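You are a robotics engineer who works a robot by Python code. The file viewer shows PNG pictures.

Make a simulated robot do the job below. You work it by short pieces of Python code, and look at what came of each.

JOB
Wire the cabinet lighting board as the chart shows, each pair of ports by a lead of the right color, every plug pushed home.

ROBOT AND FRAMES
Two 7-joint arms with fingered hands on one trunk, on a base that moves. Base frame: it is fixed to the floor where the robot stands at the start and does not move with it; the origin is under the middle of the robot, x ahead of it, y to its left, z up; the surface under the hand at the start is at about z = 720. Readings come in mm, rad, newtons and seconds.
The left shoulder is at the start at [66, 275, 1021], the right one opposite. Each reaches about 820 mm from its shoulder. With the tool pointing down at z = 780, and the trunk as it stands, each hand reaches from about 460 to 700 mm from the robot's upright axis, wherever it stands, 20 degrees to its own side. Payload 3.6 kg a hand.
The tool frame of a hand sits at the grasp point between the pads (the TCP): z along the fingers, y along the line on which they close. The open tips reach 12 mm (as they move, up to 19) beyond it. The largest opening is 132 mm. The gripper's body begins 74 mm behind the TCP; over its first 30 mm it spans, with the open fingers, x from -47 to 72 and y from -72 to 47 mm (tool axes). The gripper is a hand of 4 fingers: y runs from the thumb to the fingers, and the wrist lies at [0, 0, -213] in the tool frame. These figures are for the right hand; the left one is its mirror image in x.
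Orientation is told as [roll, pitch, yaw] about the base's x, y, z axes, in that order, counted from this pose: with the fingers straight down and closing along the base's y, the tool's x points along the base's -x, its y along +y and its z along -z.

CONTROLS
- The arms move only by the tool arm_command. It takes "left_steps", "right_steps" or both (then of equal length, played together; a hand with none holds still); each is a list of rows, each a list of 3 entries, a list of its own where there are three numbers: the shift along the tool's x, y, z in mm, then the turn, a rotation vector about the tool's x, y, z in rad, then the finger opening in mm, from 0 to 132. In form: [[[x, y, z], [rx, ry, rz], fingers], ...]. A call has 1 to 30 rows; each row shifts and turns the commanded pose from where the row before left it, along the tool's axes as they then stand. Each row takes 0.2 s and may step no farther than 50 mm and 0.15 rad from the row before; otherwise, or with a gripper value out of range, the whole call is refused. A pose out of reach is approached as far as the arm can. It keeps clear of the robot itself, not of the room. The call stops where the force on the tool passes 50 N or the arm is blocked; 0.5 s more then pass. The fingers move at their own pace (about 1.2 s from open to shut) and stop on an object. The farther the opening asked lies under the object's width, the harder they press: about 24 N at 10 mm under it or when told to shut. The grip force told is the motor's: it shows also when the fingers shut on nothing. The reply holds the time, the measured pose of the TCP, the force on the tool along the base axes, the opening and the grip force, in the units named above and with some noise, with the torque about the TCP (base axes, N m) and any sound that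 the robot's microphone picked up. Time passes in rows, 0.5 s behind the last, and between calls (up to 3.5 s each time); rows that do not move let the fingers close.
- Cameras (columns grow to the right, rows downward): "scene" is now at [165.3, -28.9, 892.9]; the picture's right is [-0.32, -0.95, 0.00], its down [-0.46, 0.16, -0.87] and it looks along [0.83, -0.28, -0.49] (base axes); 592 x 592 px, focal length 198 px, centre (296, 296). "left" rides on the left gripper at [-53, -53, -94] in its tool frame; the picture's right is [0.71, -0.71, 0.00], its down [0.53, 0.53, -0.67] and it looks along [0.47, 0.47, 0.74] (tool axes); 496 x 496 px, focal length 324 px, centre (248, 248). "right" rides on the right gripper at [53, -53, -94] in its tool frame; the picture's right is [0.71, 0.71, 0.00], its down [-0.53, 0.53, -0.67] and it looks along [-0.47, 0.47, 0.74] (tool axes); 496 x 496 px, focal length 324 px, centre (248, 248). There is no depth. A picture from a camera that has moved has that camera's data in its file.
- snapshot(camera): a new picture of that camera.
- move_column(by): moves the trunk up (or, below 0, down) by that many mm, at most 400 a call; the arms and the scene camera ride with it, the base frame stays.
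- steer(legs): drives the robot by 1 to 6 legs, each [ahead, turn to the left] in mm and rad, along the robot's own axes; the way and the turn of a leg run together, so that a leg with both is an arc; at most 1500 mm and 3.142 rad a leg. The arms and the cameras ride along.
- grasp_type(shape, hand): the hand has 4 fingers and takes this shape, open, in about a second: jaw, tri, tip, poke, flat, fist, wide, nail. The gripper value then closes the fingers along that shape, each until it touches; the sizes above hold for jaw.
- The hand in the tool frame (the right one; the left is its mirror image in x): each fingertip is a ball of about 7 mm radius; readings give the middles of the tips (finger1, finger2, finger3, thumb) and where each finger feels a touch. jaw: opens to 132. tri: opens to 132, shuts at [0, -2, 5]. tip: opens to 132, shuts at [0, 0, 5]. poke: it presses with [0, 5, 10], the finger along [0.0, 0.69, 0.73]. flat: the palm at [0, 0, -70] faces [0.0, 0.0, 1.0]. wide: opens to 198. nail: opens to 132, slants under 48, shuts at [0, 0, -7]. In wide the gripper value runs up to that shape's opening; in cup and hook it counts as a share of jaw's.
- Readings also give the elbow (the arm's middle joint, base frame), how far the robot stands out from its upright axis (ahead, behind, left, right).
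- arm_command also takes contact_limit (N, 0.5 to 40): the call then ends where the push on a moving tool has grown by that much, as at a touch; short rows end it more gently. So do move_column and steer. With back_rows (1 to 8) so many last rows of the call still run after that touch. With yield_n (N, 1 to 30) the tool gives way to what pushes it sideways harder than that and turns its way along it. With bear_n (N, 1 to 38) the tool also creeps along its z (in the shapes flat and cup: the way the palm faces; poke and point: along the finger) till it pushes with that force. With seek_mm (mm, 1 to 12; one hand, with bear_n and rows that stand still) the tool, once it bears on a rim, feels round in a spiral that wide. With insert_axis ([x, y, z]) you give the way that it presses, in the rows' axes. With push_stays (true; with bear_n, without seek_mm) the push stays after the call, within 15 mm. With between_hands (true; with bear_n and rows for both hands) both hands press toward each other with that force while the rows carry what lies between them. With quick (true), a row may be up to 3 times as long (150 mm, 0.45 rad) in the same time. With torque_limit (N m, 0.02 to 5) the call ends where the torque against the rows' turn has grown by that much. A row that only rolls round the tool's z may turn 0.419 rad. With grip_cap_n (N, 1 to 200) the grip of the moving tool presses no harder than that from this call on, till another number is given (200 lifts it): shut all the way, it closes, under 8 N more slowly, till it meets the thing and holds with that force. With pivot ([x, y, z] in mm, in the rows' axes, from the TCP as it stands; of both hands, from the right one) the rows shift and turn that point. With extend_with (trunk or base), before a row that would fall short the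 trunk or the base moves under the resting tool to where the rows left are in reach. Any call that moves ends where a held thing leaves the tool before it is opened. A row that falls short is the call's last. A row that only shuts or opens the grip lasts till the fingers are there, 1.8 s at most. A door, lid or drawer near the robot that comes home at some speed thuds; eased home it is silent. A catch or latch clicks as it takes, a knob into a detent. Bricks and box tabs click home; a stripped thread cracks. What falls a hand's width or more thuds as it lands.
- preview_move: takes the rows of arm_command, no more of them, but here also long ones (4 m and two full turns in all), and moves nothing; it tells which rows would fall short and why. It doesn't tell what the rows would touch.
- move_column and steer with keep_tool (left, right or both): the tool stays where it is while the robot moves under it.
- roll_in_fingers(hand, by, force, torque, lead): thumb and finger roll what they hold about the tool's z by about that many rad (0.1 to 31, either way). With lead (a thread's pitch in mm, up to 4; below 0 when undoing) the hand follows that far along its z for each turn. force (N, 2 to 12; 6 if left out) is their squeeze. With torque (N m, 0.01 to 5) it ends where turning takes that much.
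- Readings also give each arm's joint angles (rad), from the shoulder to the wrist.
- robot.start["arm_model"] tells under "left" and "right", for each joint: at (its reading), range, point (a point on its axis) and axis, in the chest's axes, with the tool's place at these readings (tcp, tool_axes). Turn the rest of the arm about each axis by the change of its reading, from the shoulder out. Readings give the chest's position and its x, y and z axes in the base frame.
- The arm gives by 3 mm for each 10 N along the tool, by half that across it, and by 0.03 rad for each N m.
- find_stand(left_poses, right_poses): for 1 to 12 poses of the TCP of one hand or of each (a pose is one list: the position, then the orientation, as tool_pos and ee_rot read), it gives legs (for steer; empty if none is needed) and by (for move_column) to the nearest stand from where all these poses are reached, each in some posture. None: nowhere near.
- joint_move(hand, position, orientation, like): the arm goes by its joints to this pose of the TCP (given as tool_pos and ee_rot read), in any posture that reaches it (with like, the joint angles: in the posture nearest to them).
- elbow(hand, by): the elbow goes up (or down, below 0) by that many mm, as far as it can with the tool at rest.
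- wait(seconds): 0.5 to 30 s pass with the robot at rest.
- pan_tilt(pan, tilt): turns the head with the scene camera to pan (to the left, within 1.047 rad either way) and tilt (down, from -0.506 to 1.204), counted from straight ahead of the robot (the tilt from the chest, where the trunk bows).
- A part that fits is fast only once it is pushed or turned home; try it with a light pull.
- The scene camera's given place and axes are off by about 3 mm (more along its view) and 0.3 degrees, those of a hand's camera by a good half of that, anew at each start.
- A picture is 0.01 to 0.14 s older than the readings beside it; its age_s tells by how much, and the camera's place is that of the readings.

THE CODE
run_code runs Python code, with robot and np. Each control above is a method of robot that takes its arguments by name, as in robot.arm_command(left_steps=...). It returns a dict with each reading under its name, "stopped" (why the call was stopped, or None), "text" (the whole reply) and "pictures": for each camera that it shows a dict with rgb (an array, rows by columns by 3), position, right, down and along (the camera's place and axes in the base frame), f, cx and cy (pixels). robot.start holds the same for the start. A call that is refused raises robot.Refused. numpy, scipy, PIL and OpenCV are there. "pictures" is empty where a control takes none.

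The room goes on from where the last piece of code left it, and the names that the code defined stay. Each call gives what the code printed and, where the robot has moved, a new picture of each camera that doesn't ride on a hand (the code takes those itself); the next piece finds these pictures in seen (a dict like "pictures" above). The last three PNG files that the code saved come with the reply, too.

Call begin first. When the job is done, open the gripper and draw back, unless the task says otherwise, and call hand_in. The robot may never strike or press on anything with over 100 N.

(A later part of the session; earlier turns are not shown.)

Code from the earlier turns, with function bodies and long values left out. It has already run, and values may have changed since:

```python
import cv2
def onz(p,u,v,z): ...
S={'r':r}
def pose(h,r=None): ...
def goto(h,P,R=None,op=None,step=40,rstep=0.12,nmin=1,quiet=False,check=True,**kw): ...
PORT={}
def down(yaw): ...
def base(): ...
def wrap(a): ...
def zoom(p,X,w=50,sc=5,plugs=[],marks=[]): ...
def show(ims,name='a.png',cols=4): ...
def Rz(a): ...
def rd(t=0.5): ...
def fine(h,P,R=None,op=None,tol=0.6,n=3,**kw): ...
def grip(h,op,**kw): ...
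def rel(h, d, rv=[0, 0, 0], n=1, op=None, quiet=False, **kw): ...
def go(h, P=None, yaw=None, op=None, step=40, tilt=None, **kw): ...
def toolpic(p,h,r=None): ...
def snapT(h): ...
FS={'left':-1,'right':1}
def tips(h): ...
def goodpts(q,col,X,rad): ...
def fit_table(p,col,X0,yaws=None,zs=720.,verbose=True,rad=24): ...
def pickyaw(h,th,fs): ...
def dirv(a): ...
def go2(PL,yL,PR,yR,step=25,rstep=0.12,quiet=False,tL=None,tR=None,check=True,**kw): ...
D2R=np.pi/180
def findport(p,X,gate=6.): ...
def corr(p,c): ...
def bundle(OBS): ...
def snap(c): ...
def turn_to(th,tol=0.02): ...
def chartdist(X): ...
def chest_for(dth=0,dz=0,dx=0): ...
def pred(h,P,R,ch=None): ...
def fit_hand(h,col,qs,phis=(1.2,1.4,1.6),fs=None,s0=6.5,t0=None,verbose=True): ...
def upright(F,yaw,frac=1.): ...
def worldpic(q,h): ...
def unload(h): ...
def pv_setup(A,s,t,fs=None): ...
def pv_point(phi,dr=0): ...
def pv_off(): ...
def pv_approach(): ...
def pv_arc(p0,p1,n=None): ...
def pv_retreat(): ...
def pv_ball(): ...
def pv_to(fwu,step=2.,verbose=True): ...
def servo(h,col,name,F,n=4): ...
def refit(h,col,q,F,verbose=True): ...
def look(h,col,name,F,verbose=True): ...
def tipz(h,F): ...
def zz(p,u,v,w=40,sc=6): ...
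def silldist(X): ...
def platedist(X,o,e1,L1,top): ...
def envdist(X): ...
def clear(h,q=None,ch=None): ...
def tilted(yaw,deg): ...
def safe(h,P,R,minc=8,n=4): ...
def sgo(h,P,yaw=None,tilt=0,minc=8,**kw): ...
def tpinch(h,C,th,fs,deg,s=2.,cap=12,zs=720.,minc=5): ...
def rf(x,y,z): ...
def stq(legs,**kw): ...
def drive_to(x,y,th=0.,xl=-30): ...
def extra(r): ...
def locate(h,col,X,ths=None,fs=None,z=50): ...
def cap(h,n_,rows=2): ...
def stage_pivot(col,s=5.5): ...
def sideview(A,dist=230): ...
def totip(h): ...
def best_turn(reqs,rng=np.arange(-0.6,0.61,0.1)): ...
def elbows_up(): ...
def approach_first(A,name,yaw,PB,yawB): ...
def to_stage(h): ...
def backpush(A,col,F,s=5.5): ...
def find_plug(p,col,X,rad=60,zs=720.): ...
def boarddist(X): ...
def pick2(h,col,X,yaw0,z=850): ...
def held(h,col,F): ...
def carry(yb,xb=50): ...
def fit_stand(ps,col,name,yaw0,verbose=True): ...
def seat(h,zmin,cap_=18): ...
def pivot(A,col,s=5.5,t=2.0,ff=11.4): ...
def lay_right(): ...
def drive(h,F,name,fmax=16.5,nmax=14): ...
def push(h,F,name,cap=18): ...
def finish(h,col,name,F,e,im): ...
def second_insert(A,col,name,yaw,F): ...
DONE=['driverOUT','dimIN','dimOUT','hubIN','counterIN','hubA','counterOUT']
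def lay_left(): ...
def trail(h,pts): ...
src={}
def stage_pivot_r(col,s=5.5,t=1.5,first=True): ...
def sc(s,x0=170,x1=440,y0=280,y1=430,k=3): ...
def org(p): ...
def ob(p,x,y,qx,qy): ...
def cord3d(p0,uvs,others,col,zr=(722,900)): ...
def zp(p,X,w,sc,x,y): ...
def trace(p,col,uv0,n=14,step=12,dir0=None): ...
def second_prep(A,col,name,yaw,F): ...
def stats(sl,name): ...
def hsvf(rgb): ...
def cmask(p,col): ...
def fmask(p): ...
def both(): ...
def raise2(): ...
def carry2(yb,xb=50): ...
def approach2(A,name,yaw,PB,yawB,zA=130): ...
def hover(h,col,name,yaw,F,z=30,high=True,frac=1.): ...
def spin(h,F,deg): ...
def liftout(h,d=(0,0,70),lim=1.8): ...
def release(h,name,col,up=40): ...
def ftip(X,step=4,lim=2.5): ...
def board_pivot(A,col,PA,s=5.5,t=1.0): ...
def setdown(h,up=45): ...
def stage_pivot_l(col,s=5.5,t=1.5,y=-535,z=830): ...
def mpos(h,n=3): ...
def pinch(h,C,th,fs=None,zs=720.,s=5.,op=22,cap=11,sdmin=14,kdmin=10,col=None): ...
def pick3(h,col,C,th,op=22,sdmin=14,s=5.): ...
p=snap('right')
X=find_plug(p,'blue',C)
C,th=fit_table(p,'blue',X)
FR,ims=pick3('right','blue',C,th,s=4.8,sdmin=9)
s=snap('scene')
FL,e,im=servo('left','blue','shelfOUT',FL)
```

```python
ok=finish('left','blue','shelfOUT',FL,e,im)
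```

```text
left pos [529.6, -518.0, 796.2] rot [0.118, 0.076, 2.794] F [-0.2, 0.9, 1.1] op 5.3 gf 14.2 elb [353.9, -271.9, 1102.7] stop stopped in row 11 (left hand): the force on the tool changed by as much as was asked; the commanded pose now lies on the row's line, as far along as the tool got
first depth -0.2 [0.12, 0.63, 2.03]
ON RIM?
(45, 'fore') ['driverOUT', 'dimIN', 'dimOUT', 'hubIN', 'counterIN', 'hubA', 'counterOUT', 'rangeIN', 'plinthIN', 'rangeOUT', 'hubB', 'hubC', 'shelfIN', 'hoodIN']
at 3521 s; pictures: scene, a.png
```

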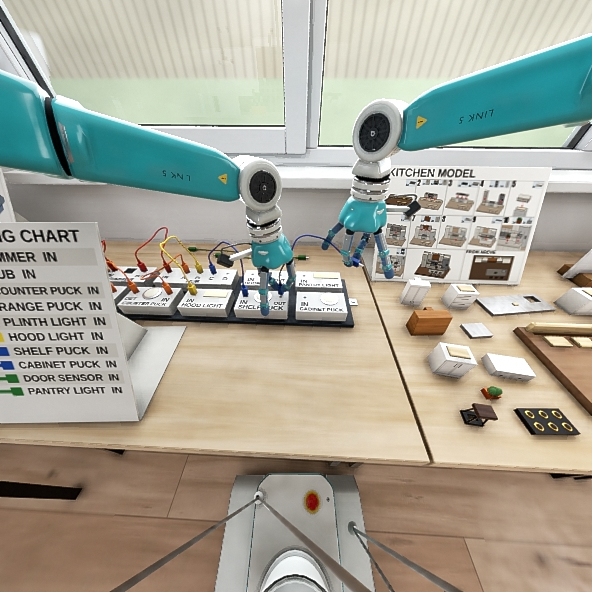

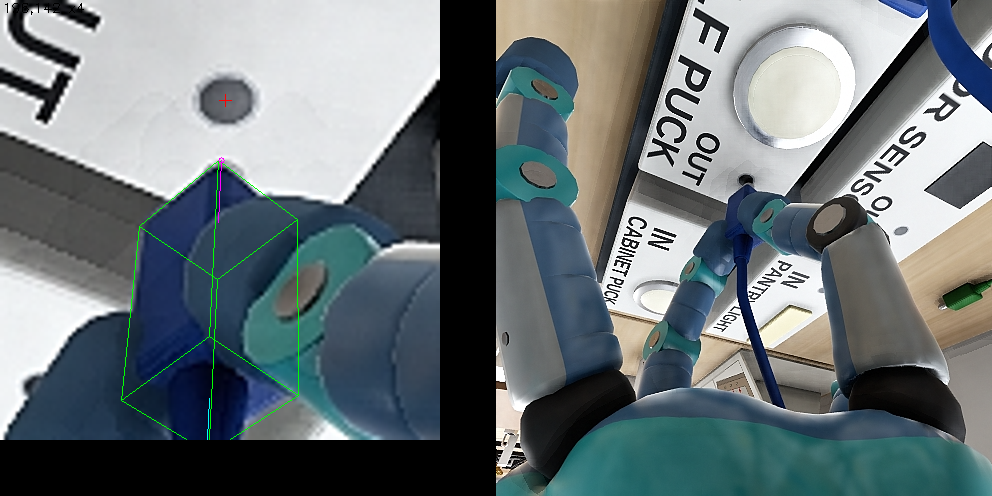

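```python
p,q=snapT('left');w=worldpic(q,'left');P,R=pose('left');tip=P+R@FL['tip']
pr=snap('right')
show([zoom(w,tip,25,10,[],[PORT['shelfOUT']]),zoom(pr,PORT['shelfOUT']+[0,0,8],25,10,[],[PORT['shelfOUT']])])
```

```text
at 3521 s; pictures: a.png
```

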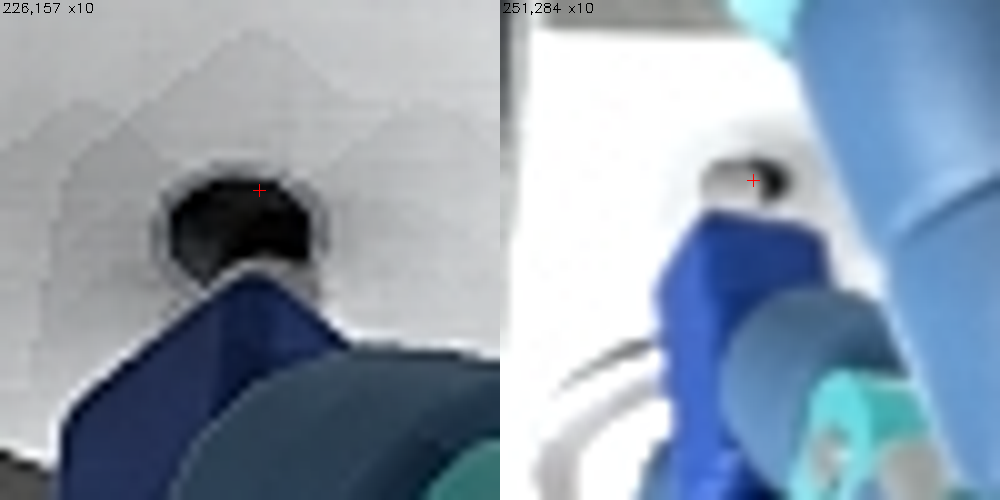

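```python
def retry(h,F,dx,dy):
    P0=mpos(h,2)
    rel(h,[0,0,3],n=1,quiet=True);rel(h,[dx,dy,0],n=1,quiet=True)
    d=P0+[dx,dy,0]-mpos(h,2);d[2]=0
    if np.linalg.norm(d)>1: rel(h,d*0.7,quiet=True)
    r=rel(h,[0,0,-6.5],n=5,contact_limit=3,quiet=True);r=rd()
    print('sunk',(P0-mpos(h,2)).round(1),'depth',round(762-tipz(h,F),1),r[h+'_mean force'])
def rimpic(h,F,name):
    p,q=snapT(h);w=worldpic(q,h);P,R=pose(h);return zoom(w,P+R@F['tip'],25,10,[],[PORT[name]])
retry('left',FL,-2.1,2.0)
show([rimpic('left',FL,'shelfOUT'),zoom(snap('right'),PORT['shelfOUT']+[0,0,8],25,10,[],[PORT['shelfOUT']])])
```

```text
sunk [ 0.9 -3.1  1.9] depth 1.7 [-0.07, 0.92, 2.44]
at 3527 s; pictures: scene, a.png
```

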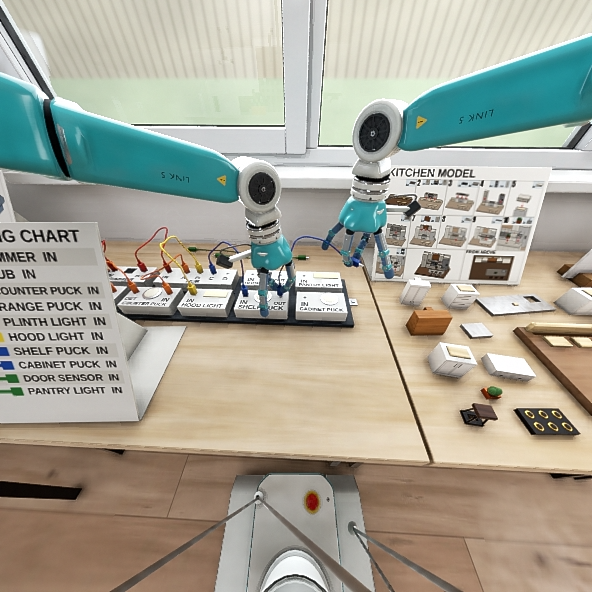

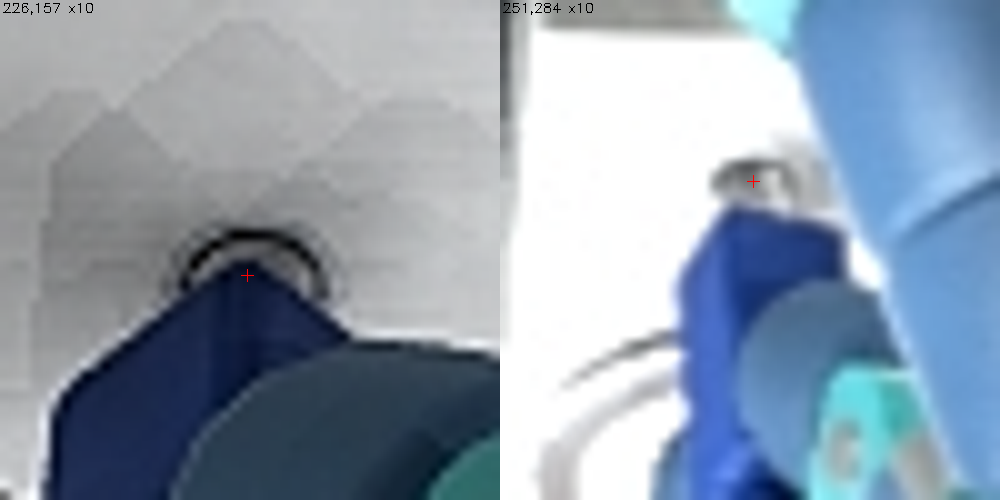

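```python
def home(h,col,name,F):
    cap(h,17);ok=drive(h,F,name);ims=[]
    if ok: ims.append(release(h,name,col));DONE.append(name)
    ims.append(snap(h)['rgb']);show(ims);print(DONE);return ok
ok=home('left','blue','shelfOUT',FL)
```

```text
['3.0/0.0,1.2,3.7', '3.9/-0.6,0.9,6.5', '5.3/-0.6,0.8,8.5', '8.9/-0.3,0.9,7.3', '9.4/-0.3,0.6,7.8 snap', '10.5/-0.9,1.5,10.0', '10.8/-1.3,0.8,12.6'] snap True
unloaded [ 2.48 -0.84 -0.54] [527.7, -515.3, 786.4]
lift [527.5, -514.6, 826.2] [-0.47, -0.18, 0.0] None   
shelfOUT tilt [ 0.6 -0. ] yaw 158 gap -0.0 off [-0.1 -0.9] score 114
['driverOUT', 'dimIN', 'dimOUT', 'hubIN', 'counterIN', 'hubA', 'counterOUT', 'rangeIN', 'plinthIN', 'rangeOUT', 'hubB', 'hubC', 'shelfIN', 'hoodIN', 'shelfOUT']
at 3542 s; pictures: scene, a.png
```

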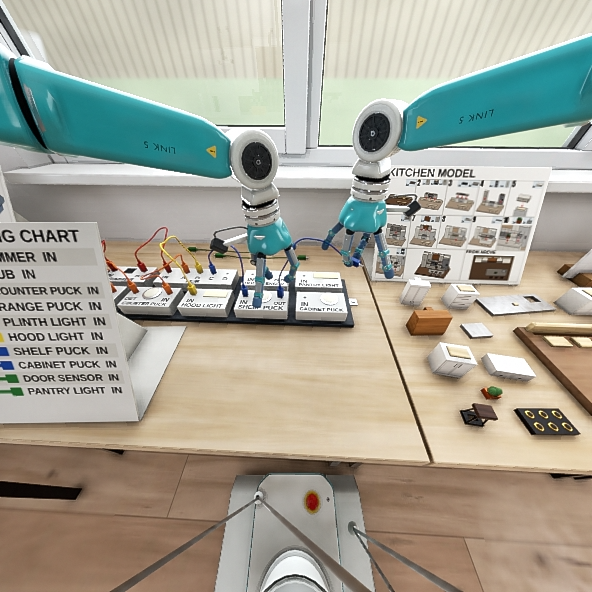

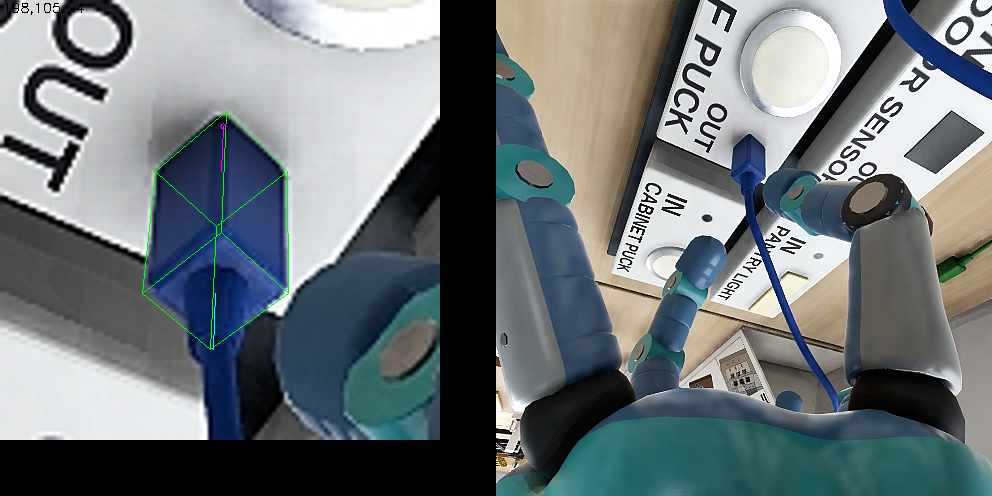

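```python
st=liftout('left',(-5,5,75));assert not st
sgo('right',[570,-655,880],45*D2R,step=8)
FR,ims=board_pivot('right','blue',[598,-615,915],4.6,1.5)
show(ims+[snap('right')['rgb']]); print(FR['phi']/D2R,FR['score'],FR['tip'])
```

```text
lift [522.8, -509.3, 901.6] [-0.2, -0.01, 0.19] None   
right [567.5, -656.1, 882.7] pred (147, 'fing') now (162, 'fing')
left [556.4, -495.1, 939.5] pred (105, 'cam') now (131, 'cam')
turn 0.1 [((126, 'fing'), 0.0, 0.97), ((109, 'fore'), 0.0, 1.07)]
base [  13.6   -561.6      0.092] (131, 'cam') (163, 'fing')
left [560.7, -447.7, 940.8] pred (94, 'fing') now (94, 'fing')
right [565.8, -641.6, 914.1] pred (167, 'fing') now (182, 'fing')
right [601.1, -612.2, 914.9] pred (126, 'fing') now (125, 'fing')
left [559.4, -444.4, 940.2] pred (94, 'fing') now (92, 'fing')
start ball [13.   0.5 16. ] clear (131, 'fing') (125, 'fing')
end ball [  9.8   0.5 -11.2] op 5.6
right phi 92.2 s 4.4 w -0.2 t 4.2 roll -1.7 skew -2.1 score 46/145 mid [0.4 0.2 4.4] axis [-0.038 -0.036  0.999] tip [-4.7 -0.9 31.6]
92.16149568749391 46.04773953648435 [-4.742 -0.908 31.608]
at 3577 s; pictures: scene, a.png
```

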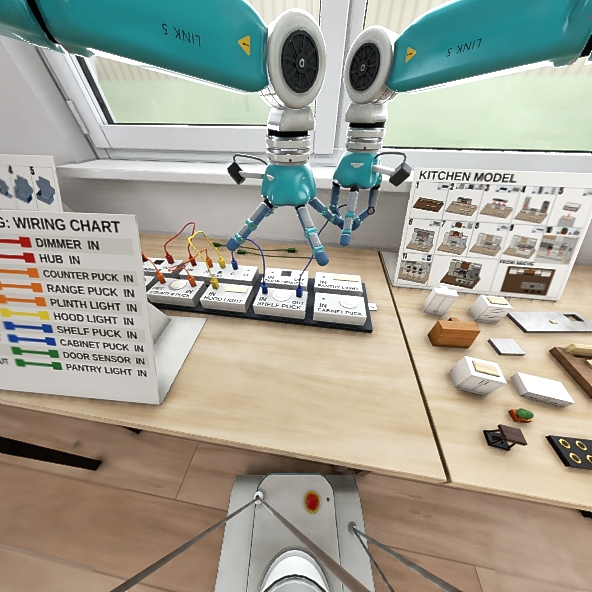

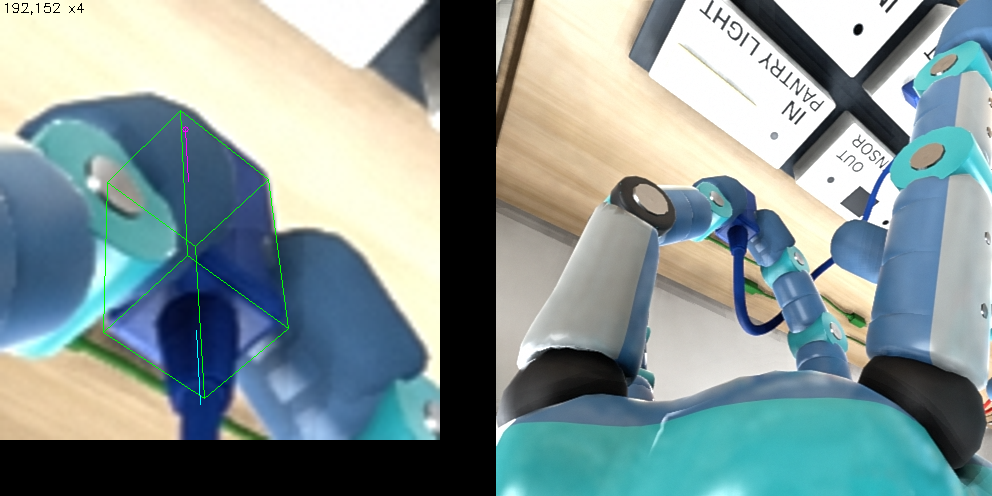

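```python
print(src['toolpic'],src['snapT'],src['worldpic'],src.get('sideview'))
P,R=pose('right');pl=snap('left');s=snap('scene')
Cw,Rw=P+R@FR['C'],R@FR['R']
show([zoom(pl,Cw,40,6,[(Cw,Rw)]),zoom(pl,Cw,40,6),zoom(s,Cw,16,15,[(Cw,Rw)])])
```

```text
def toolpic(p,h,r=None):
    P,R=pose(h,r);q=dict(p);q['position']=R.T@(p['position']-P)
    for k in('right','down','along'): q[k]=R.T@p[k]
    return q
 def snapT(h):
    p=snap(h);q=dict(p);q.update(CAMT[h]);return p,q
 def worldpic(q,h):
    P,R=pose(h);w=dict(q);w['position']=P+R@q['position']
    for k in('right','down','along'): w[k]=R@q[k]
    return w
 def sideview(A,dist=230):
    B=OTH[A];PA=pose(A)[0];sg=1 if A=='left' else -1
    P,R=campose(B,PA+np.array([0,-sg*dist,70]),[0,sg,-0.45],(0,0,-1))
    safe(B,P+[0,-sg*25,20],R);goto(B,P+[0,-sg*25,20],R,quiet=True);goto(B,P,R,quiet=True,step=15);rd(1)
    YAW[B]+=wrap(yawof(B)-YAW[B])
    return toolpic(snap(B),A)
at 3577 s; pictures: a.png
```

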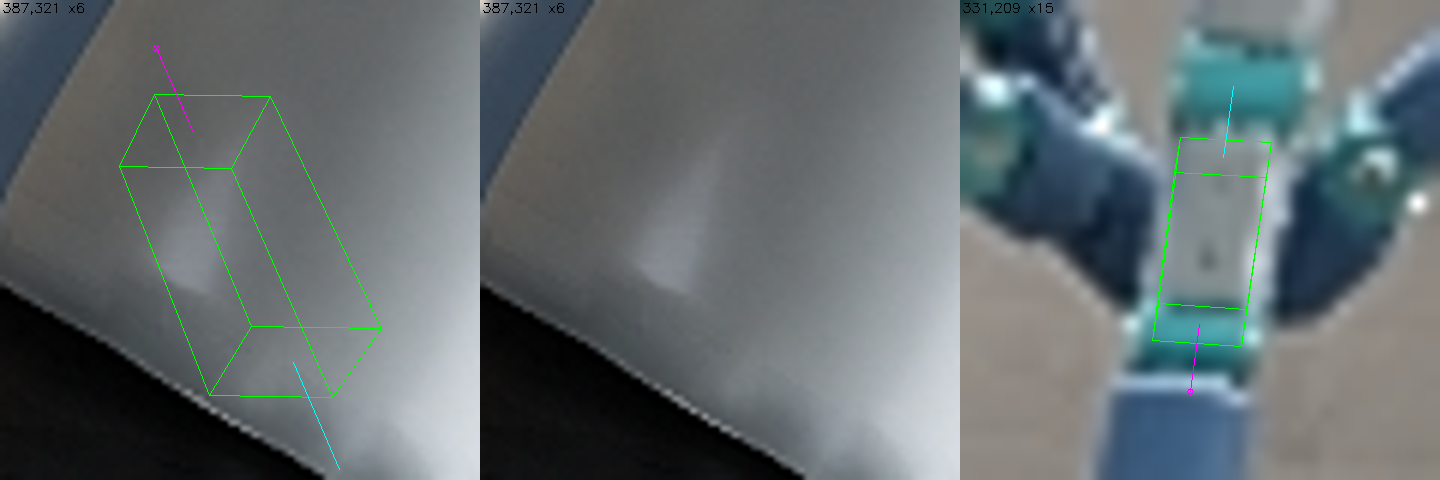

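```python
Pb=pose('left')[0];sgo('left',[Pb[0]+10,Pb[1]+60,Pb[2]+45],None,step=15,contact_limit=3)
sgo('left',[555,-420,960],135*D2R,step=15)
V=[];ims=[]
for yw in (5,45,85):
    sgo('right',[555,-600,870],yw*D2R,step=10);rd(1)
    pl=snap('left');v=toolpic(pl,'right');V.append(v)
    ims.append(zoom(v,FR['C'],36,7,[(FR['C'],FR['R'])]))
p,q=snapT('right')
show(ims+[zoom(q,[0,0,10],55,4,[(FR['C'],FR['R'])])])
```

```text
left [525.0, -440.5, 953.9] pred (47, 'fing') now (48, 'fing')
left [556.5, -417.9, 958.3] pred (48, 'fing') now (52, 'fing')
right [551.6, -600.3, 871.5] pred (136, 'fing') now (181, 'fing')
right [557.1, -600.3, 868.1] pred (182, 'fing') now (195, 'cam')
right [554.7, -601.9, 870.1] pred (164, 'fing') now (164, 'fing')
at 3589 s; pictures: scene
```

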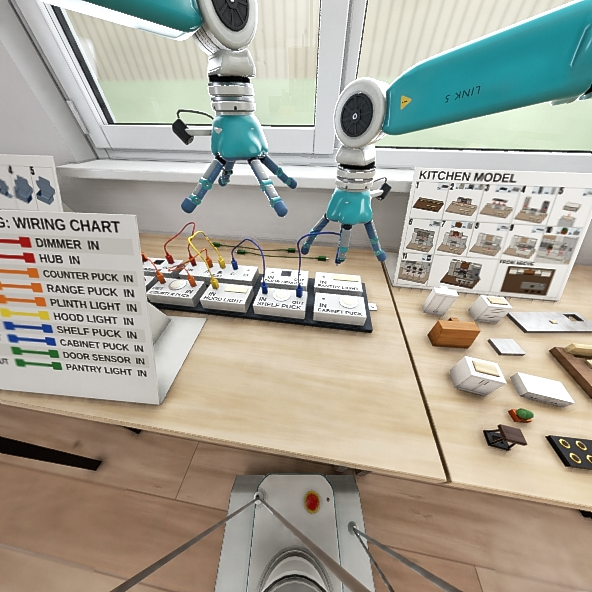

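```python
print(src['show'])
Z=[zoom(v,FR['C'],36,7,[(FR['C'],FR['R'])]) for v in V]+[cv2.resize(zoom(q,[0,0,10],55,4,[(FR['C'],FR['R'])]),(504,504))]
show([np.vstack([np.hstack(Z[:2]),np.hstack(Z[2:])])],'c.png')
```

```text
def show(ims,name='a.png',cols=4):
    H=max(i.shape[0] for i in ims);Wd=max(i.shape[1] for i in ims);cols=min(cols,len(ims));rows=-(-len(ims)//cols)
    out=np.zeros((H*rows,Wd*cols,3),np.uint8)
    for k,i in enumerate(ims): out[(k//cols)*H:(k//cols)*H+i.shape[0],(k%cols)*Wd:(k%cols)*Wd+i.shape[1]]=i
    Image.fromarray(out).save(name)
at 3589 s; pictures: c.png
```

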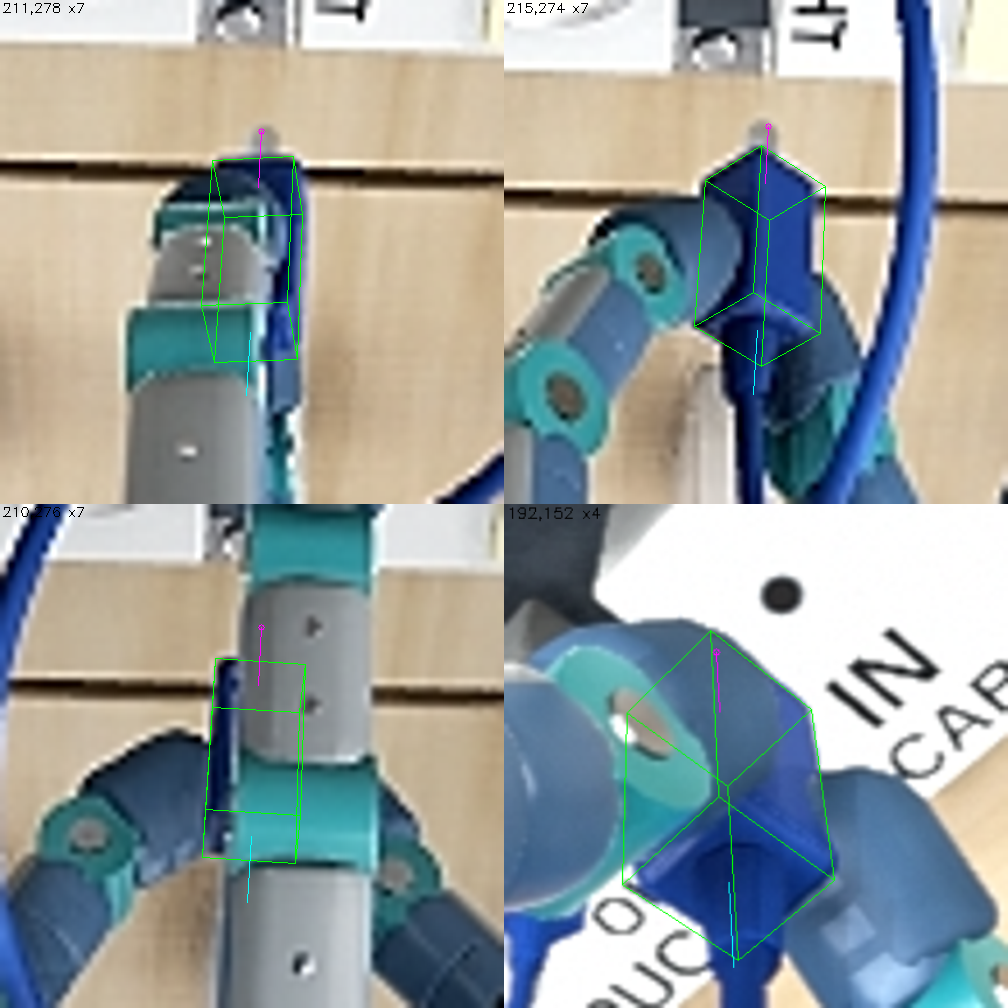

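```python
sgo('right',[540,-585,870],45*D2R,step=10)
FR=held('right','blue',FR)
hover('right','blue','cabIN',45*D2R,FR)
FR,e,im=servo('right','blue','cabIN',FR)
pl=snap('left');H=PORT['cabIN'];P,R=pose('right')
show([im,zoom(pl,H+[0,0,10],30,8,[(P+R@FR['C'],R@FR['R'])],[H])]);print(e,clear('right'),S['r']['right_opening'])
```

```text
right [541.1, -584.5, 870.9] pred (173, 'cam') now (214, 'cam')
right refit phi 93.0 s 3.9 t 3.5 skew -2.4 score 29 (was 46) tip [-4.5 -0.9 31.1]
right phi 90.1 s -0.7 w 0.4 t 1.5 roll 0.2 skew -1.9 score 33/139 mid [-0.2  0.5  4.8] axis [-0.002 -0.033  0.999] tip [-1.8  0.1 27.1]
pred ((180, 'cam'), 0.0, 0.97)
spare tips when seated [array([ 470., -633.,  776.]), array([ 580., -523.,  775.])]
clear (52, 'fing') (193, 'cam')
right refit phi 93.2 s 2.1 t 2.4 skew -1.3 score 35 (was 33) tip [-4.  -0.2 29.8]
  hole map [ 527.4 -575.2  762. ] tip [ 529.8 -574.8  770.3] err [-2.3 -0.4 -8.3] axis [ 0.03  0.04 -1.  ]
  hole map [ 527.4 -575.2  762. ] tip [ 528.2 -576.6  770.4] err [-0.8  1.4 -8.4] axis [ 0.06  0.02 -1.  ]
  hole map [ 527.4 -575.2  762. ] tip [ 528.  -574.9  769.9] err [-0.6 -0.3 -7.9] axis [ 0.06  0.01 -1.  ]
[-0.576 -0.288 -7.877] (196, 'cam') 5.3
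at 3598 s; pictures: scene, a.png
```

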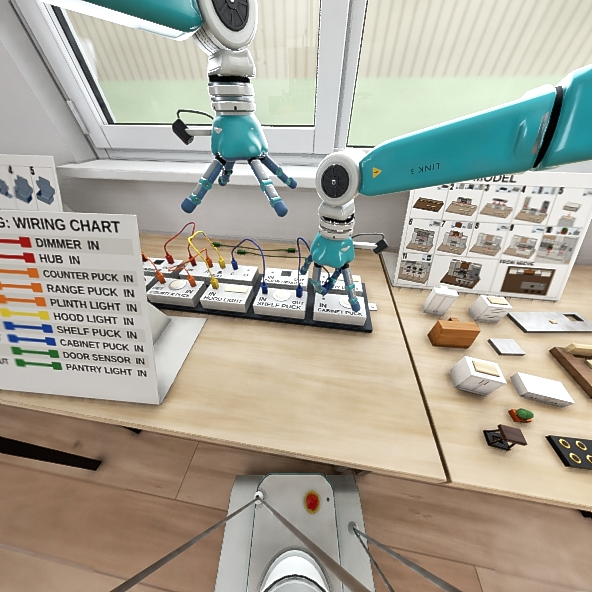

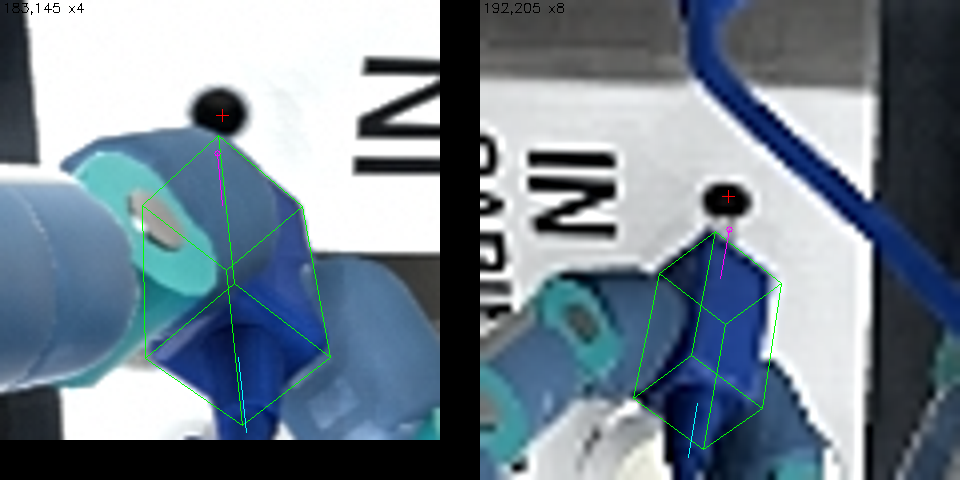

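```python
r=rel('right',[0.4,0,-11],n=8,contact_limit=3,quiet=True);r=rd();print(r['right_tool_pos'],r['right_mean force'],762-tipz('right',FR))
pl=snap('left')
show([rimpic('right',FR,'cabIN'),zoom(pl,H+[0,0,6],25,10,[],[H])])
```

```text
right pos [525.2, -578.7, 790.4] rot [0.029, 0.004, 0.786] F [-0.5, -0.3, -0.3] op 5.2 gf 14.3 elb [382.2, -812.9, 1103.5] stop stopped in row 8 (right hand): the force on the tool changed by as much as was asked; the commanded pose now lies on the row's line, as far along as the tool got
[525.3, -578.6, 790.4] [-0.27, -0.18, -0.68] 3.023373488252446
at 3601 s; pictures: scene, a.png
```

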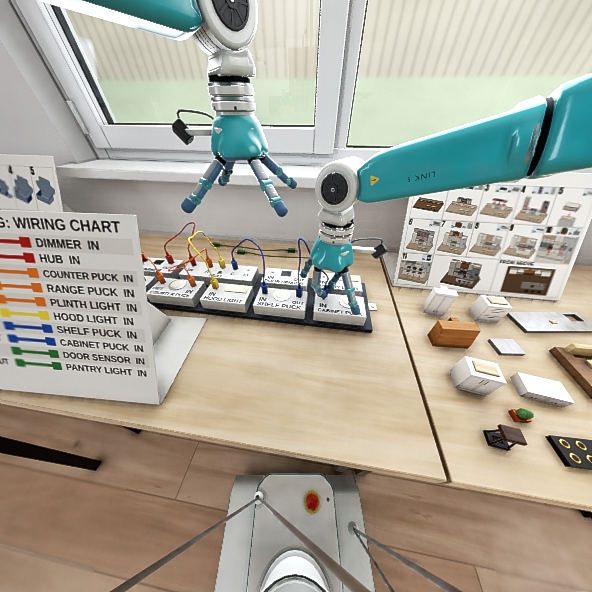

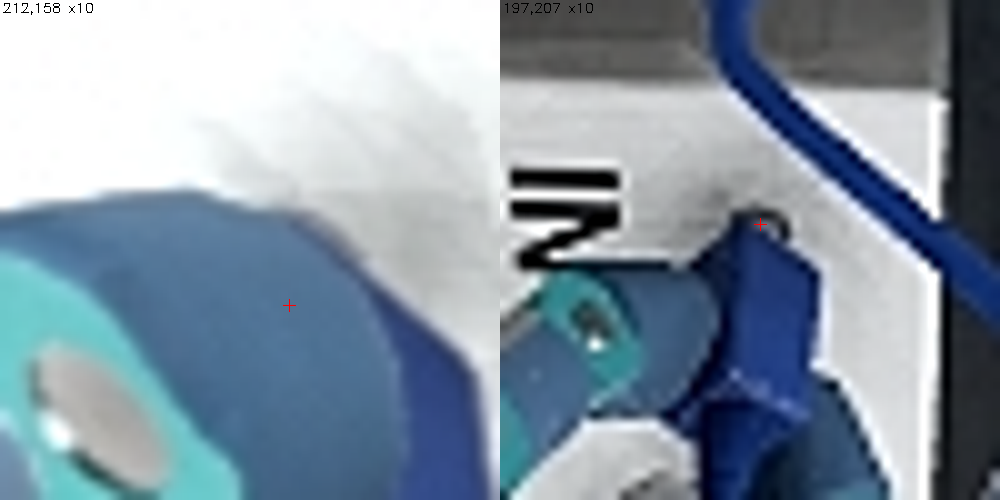

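```python
ok=home('right','blue','cabIN',FR)
show([zoom(snap('left'),[560,-550,800],80,4)],'b.png')
```

```text
['2.1/-0.7,-0.9,2.8', '2.5/-0.7,-1.2,4.5', '3.0/-0.4,-1.1,5.5', '5.3/-0.7,-1.6,7.7', '4.2/-1.2,-2.0,9.1', '6.4/-1.4,-1.6,8.0 snap', '8.4/-1.0,-2.4,9.3', '9.9/-0.9,-2.0,10.7', '10.3/-2.6,-2.3,13.8'] snap True
unloaded [ 0.76 -1.09  1.32] [525.1, -577.9, 783.8]
lift [527.2, -577.3, 823.0] [-0.11, -0.22, -0.38] None   
cabIN tilt [-5.6  1.1] yaw 45 gap -0.0 off [0.6 0.5] score 96
['driverOUT', 'dimIN', 'dimOUT', 'hubIN', 'counterIN', 'hubA', 'counterOUT', 'rangeIN', 'plinthIN', 'rangeOUT', 'hubB', 'hubC', 'shelfIN', 'hoodIN', 'shelfOUT', 'cabIN']
at 3618 s; pictures: scene, a.png, b.png
```

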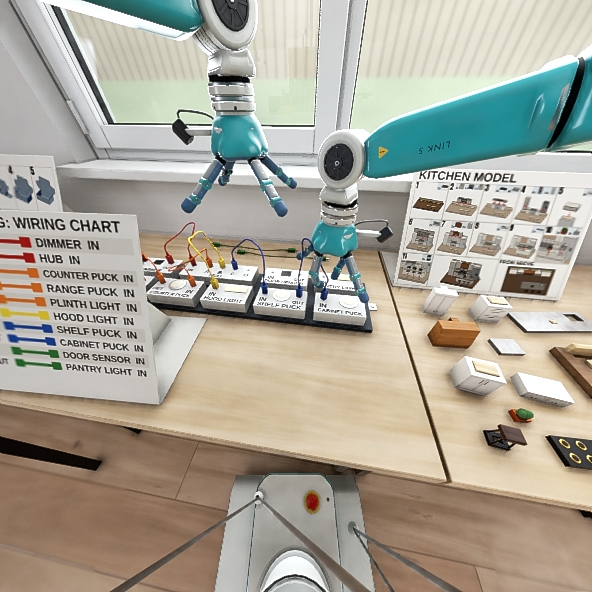

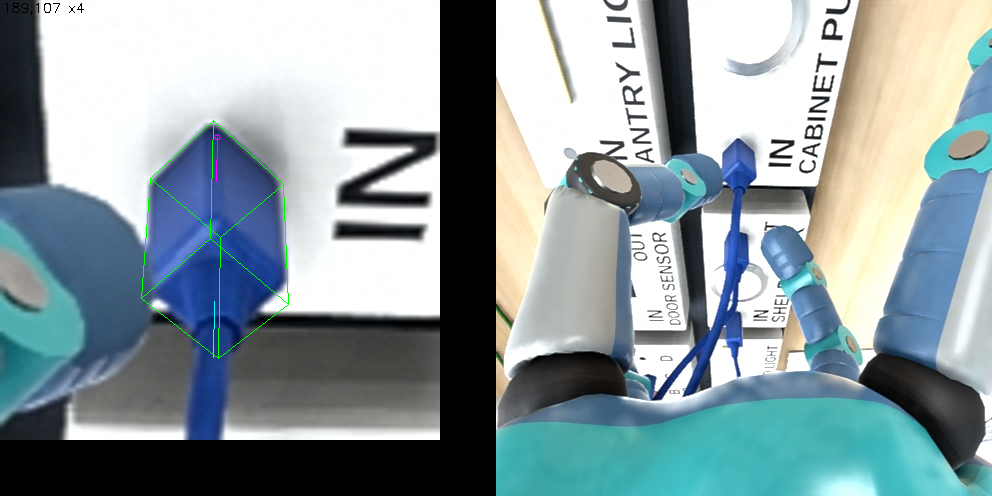

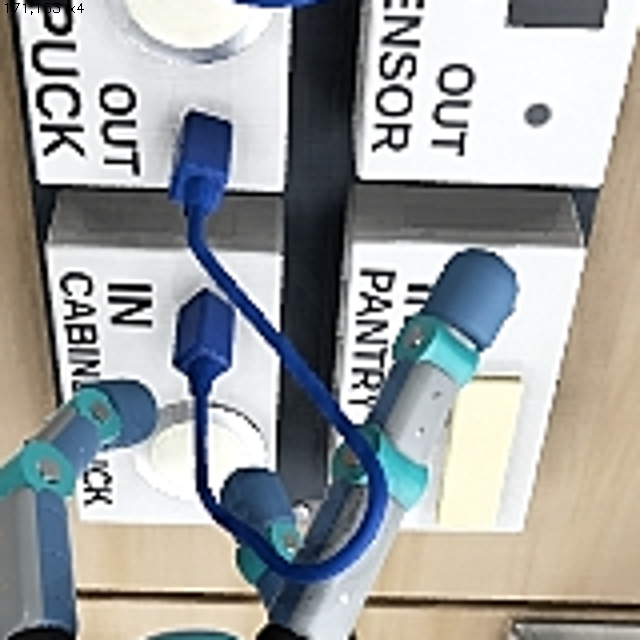

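```python
import inspect, time
rd()
pl=snap('left');pr_=snap('right');s=snap('scene')
show([cv2.resize(pl['rgb'],None,fx=2,fy=2,interpolation=cv2.INTER_CUBIC),cv2.resize(pr_['rgb'],None,fx=2,fy=2,interpolation=cv2.INTER_CUBIC)],'a.png')
print(pose('right'),S['r']['right_fingertips'])
```

```text
(array([ 527.1, -577.3,  822.9]), array([[-0.706, -0.708, -0.023],
       [-0.708,  0.706,  0.02 ],
       [ 0.002,  0.03 , -1.   ]])) [[92.9, -0.9, -6.6], [-0.4, 20.0, 5.1], [-93.1, -0.4, -7.6], [0.1, -20.3, 5.5]]
at 3619 s; pictures: scene, a.png
```

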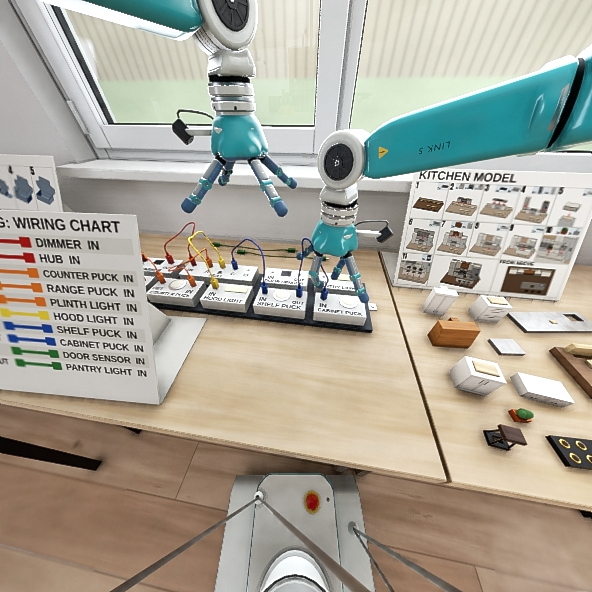

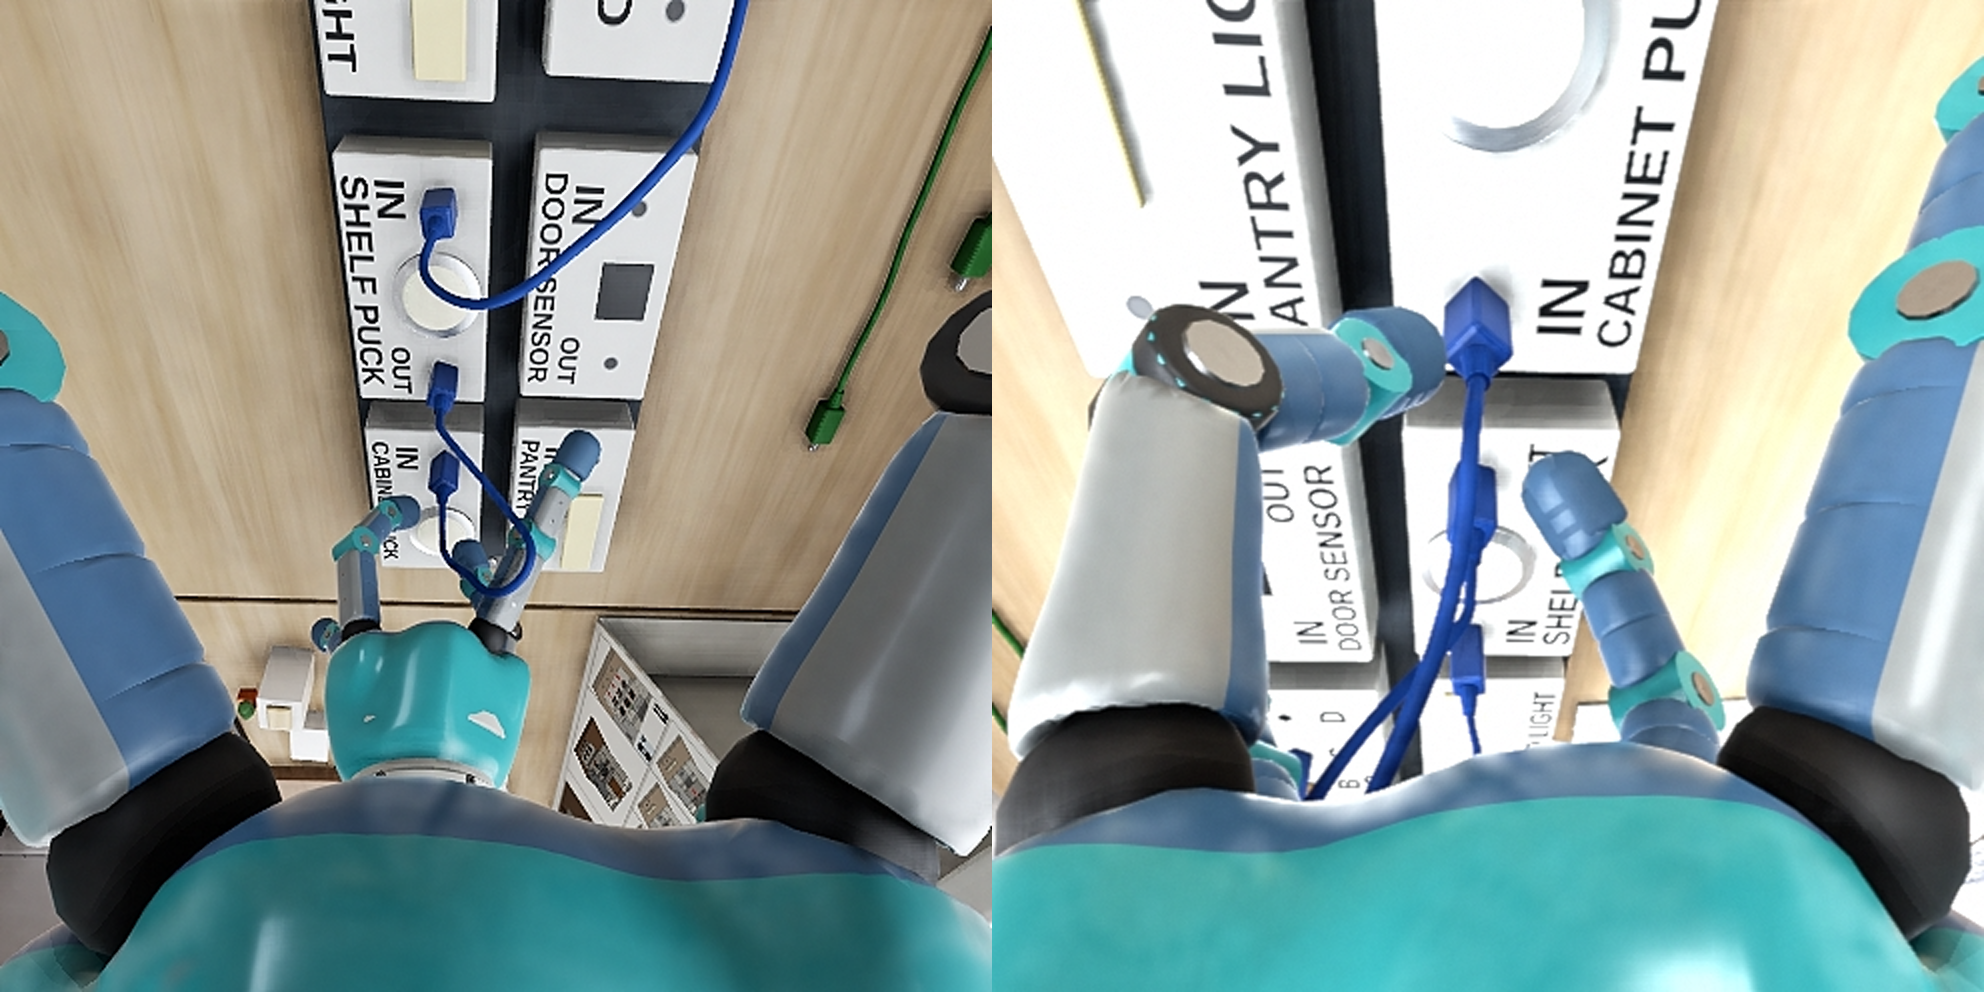

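```python
liftout('right',(0,-8,25),1.6)
pl=snap('left');pr_=snap('right')
show([cv2.resize(pl['rgb'],None,fx=2,fy=2,interpolation=cv2.INTER_CUBIC),cv2.resize(pr_['rgb'],None,fx=2,fy=2,interpolation=cv2.INTER_CUBIC)],'a.png')
```

```text
lift [525.4, -588.2, 848.4] [-0.1, 0.28, 0.08] None
at 3621 s; pictures: scene, a.png
```

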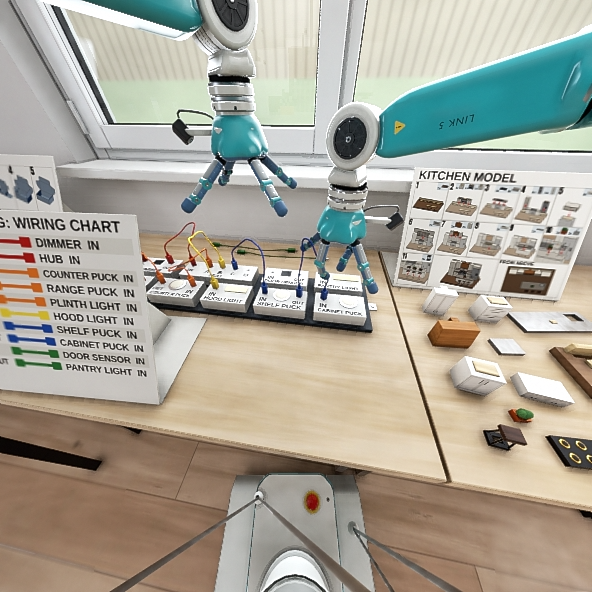

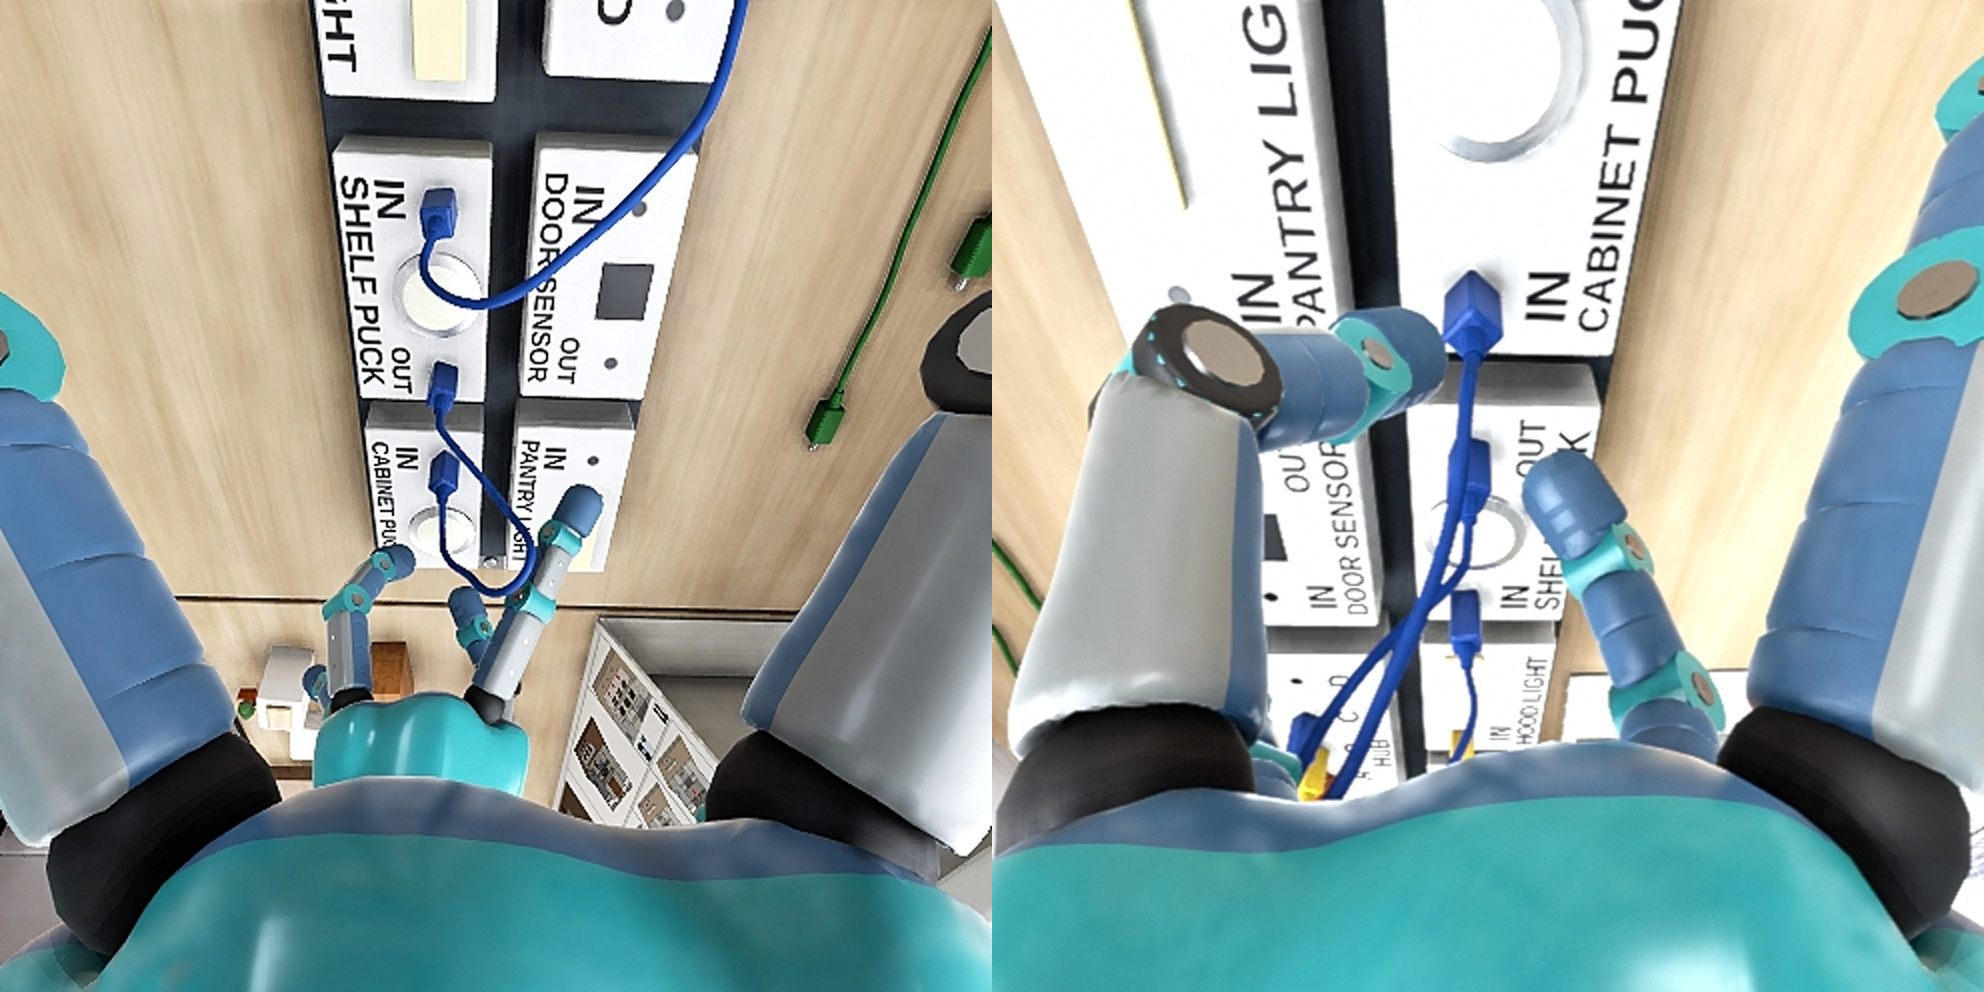

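```python
V=[pl,pr_]
liftout('right',(0,-12,60),1.6)
V.append(snap('right'))
sgo('right',[560,-600,960],None,step=15);rd()
V.append(snap('right'));V.append(snap('scene'))
sgo('left',[560,-330,1000],None,step=15);rd()
V.append(snap('left'))
show([v['rgb'] for v in V],'a.png',3)
```

```text
lift [524.8, -599.1, 906.6] [-0.19, -0.14, -0.08] None   
right [559.3, -599.4, 960.6] pred (177, 'fing') now (177, 'fing')
left [559.2, -328.9, 1001.5] pred (44, 'fing') now (53, 'fing')
at 3629 s; pictures: scene, a.png
```

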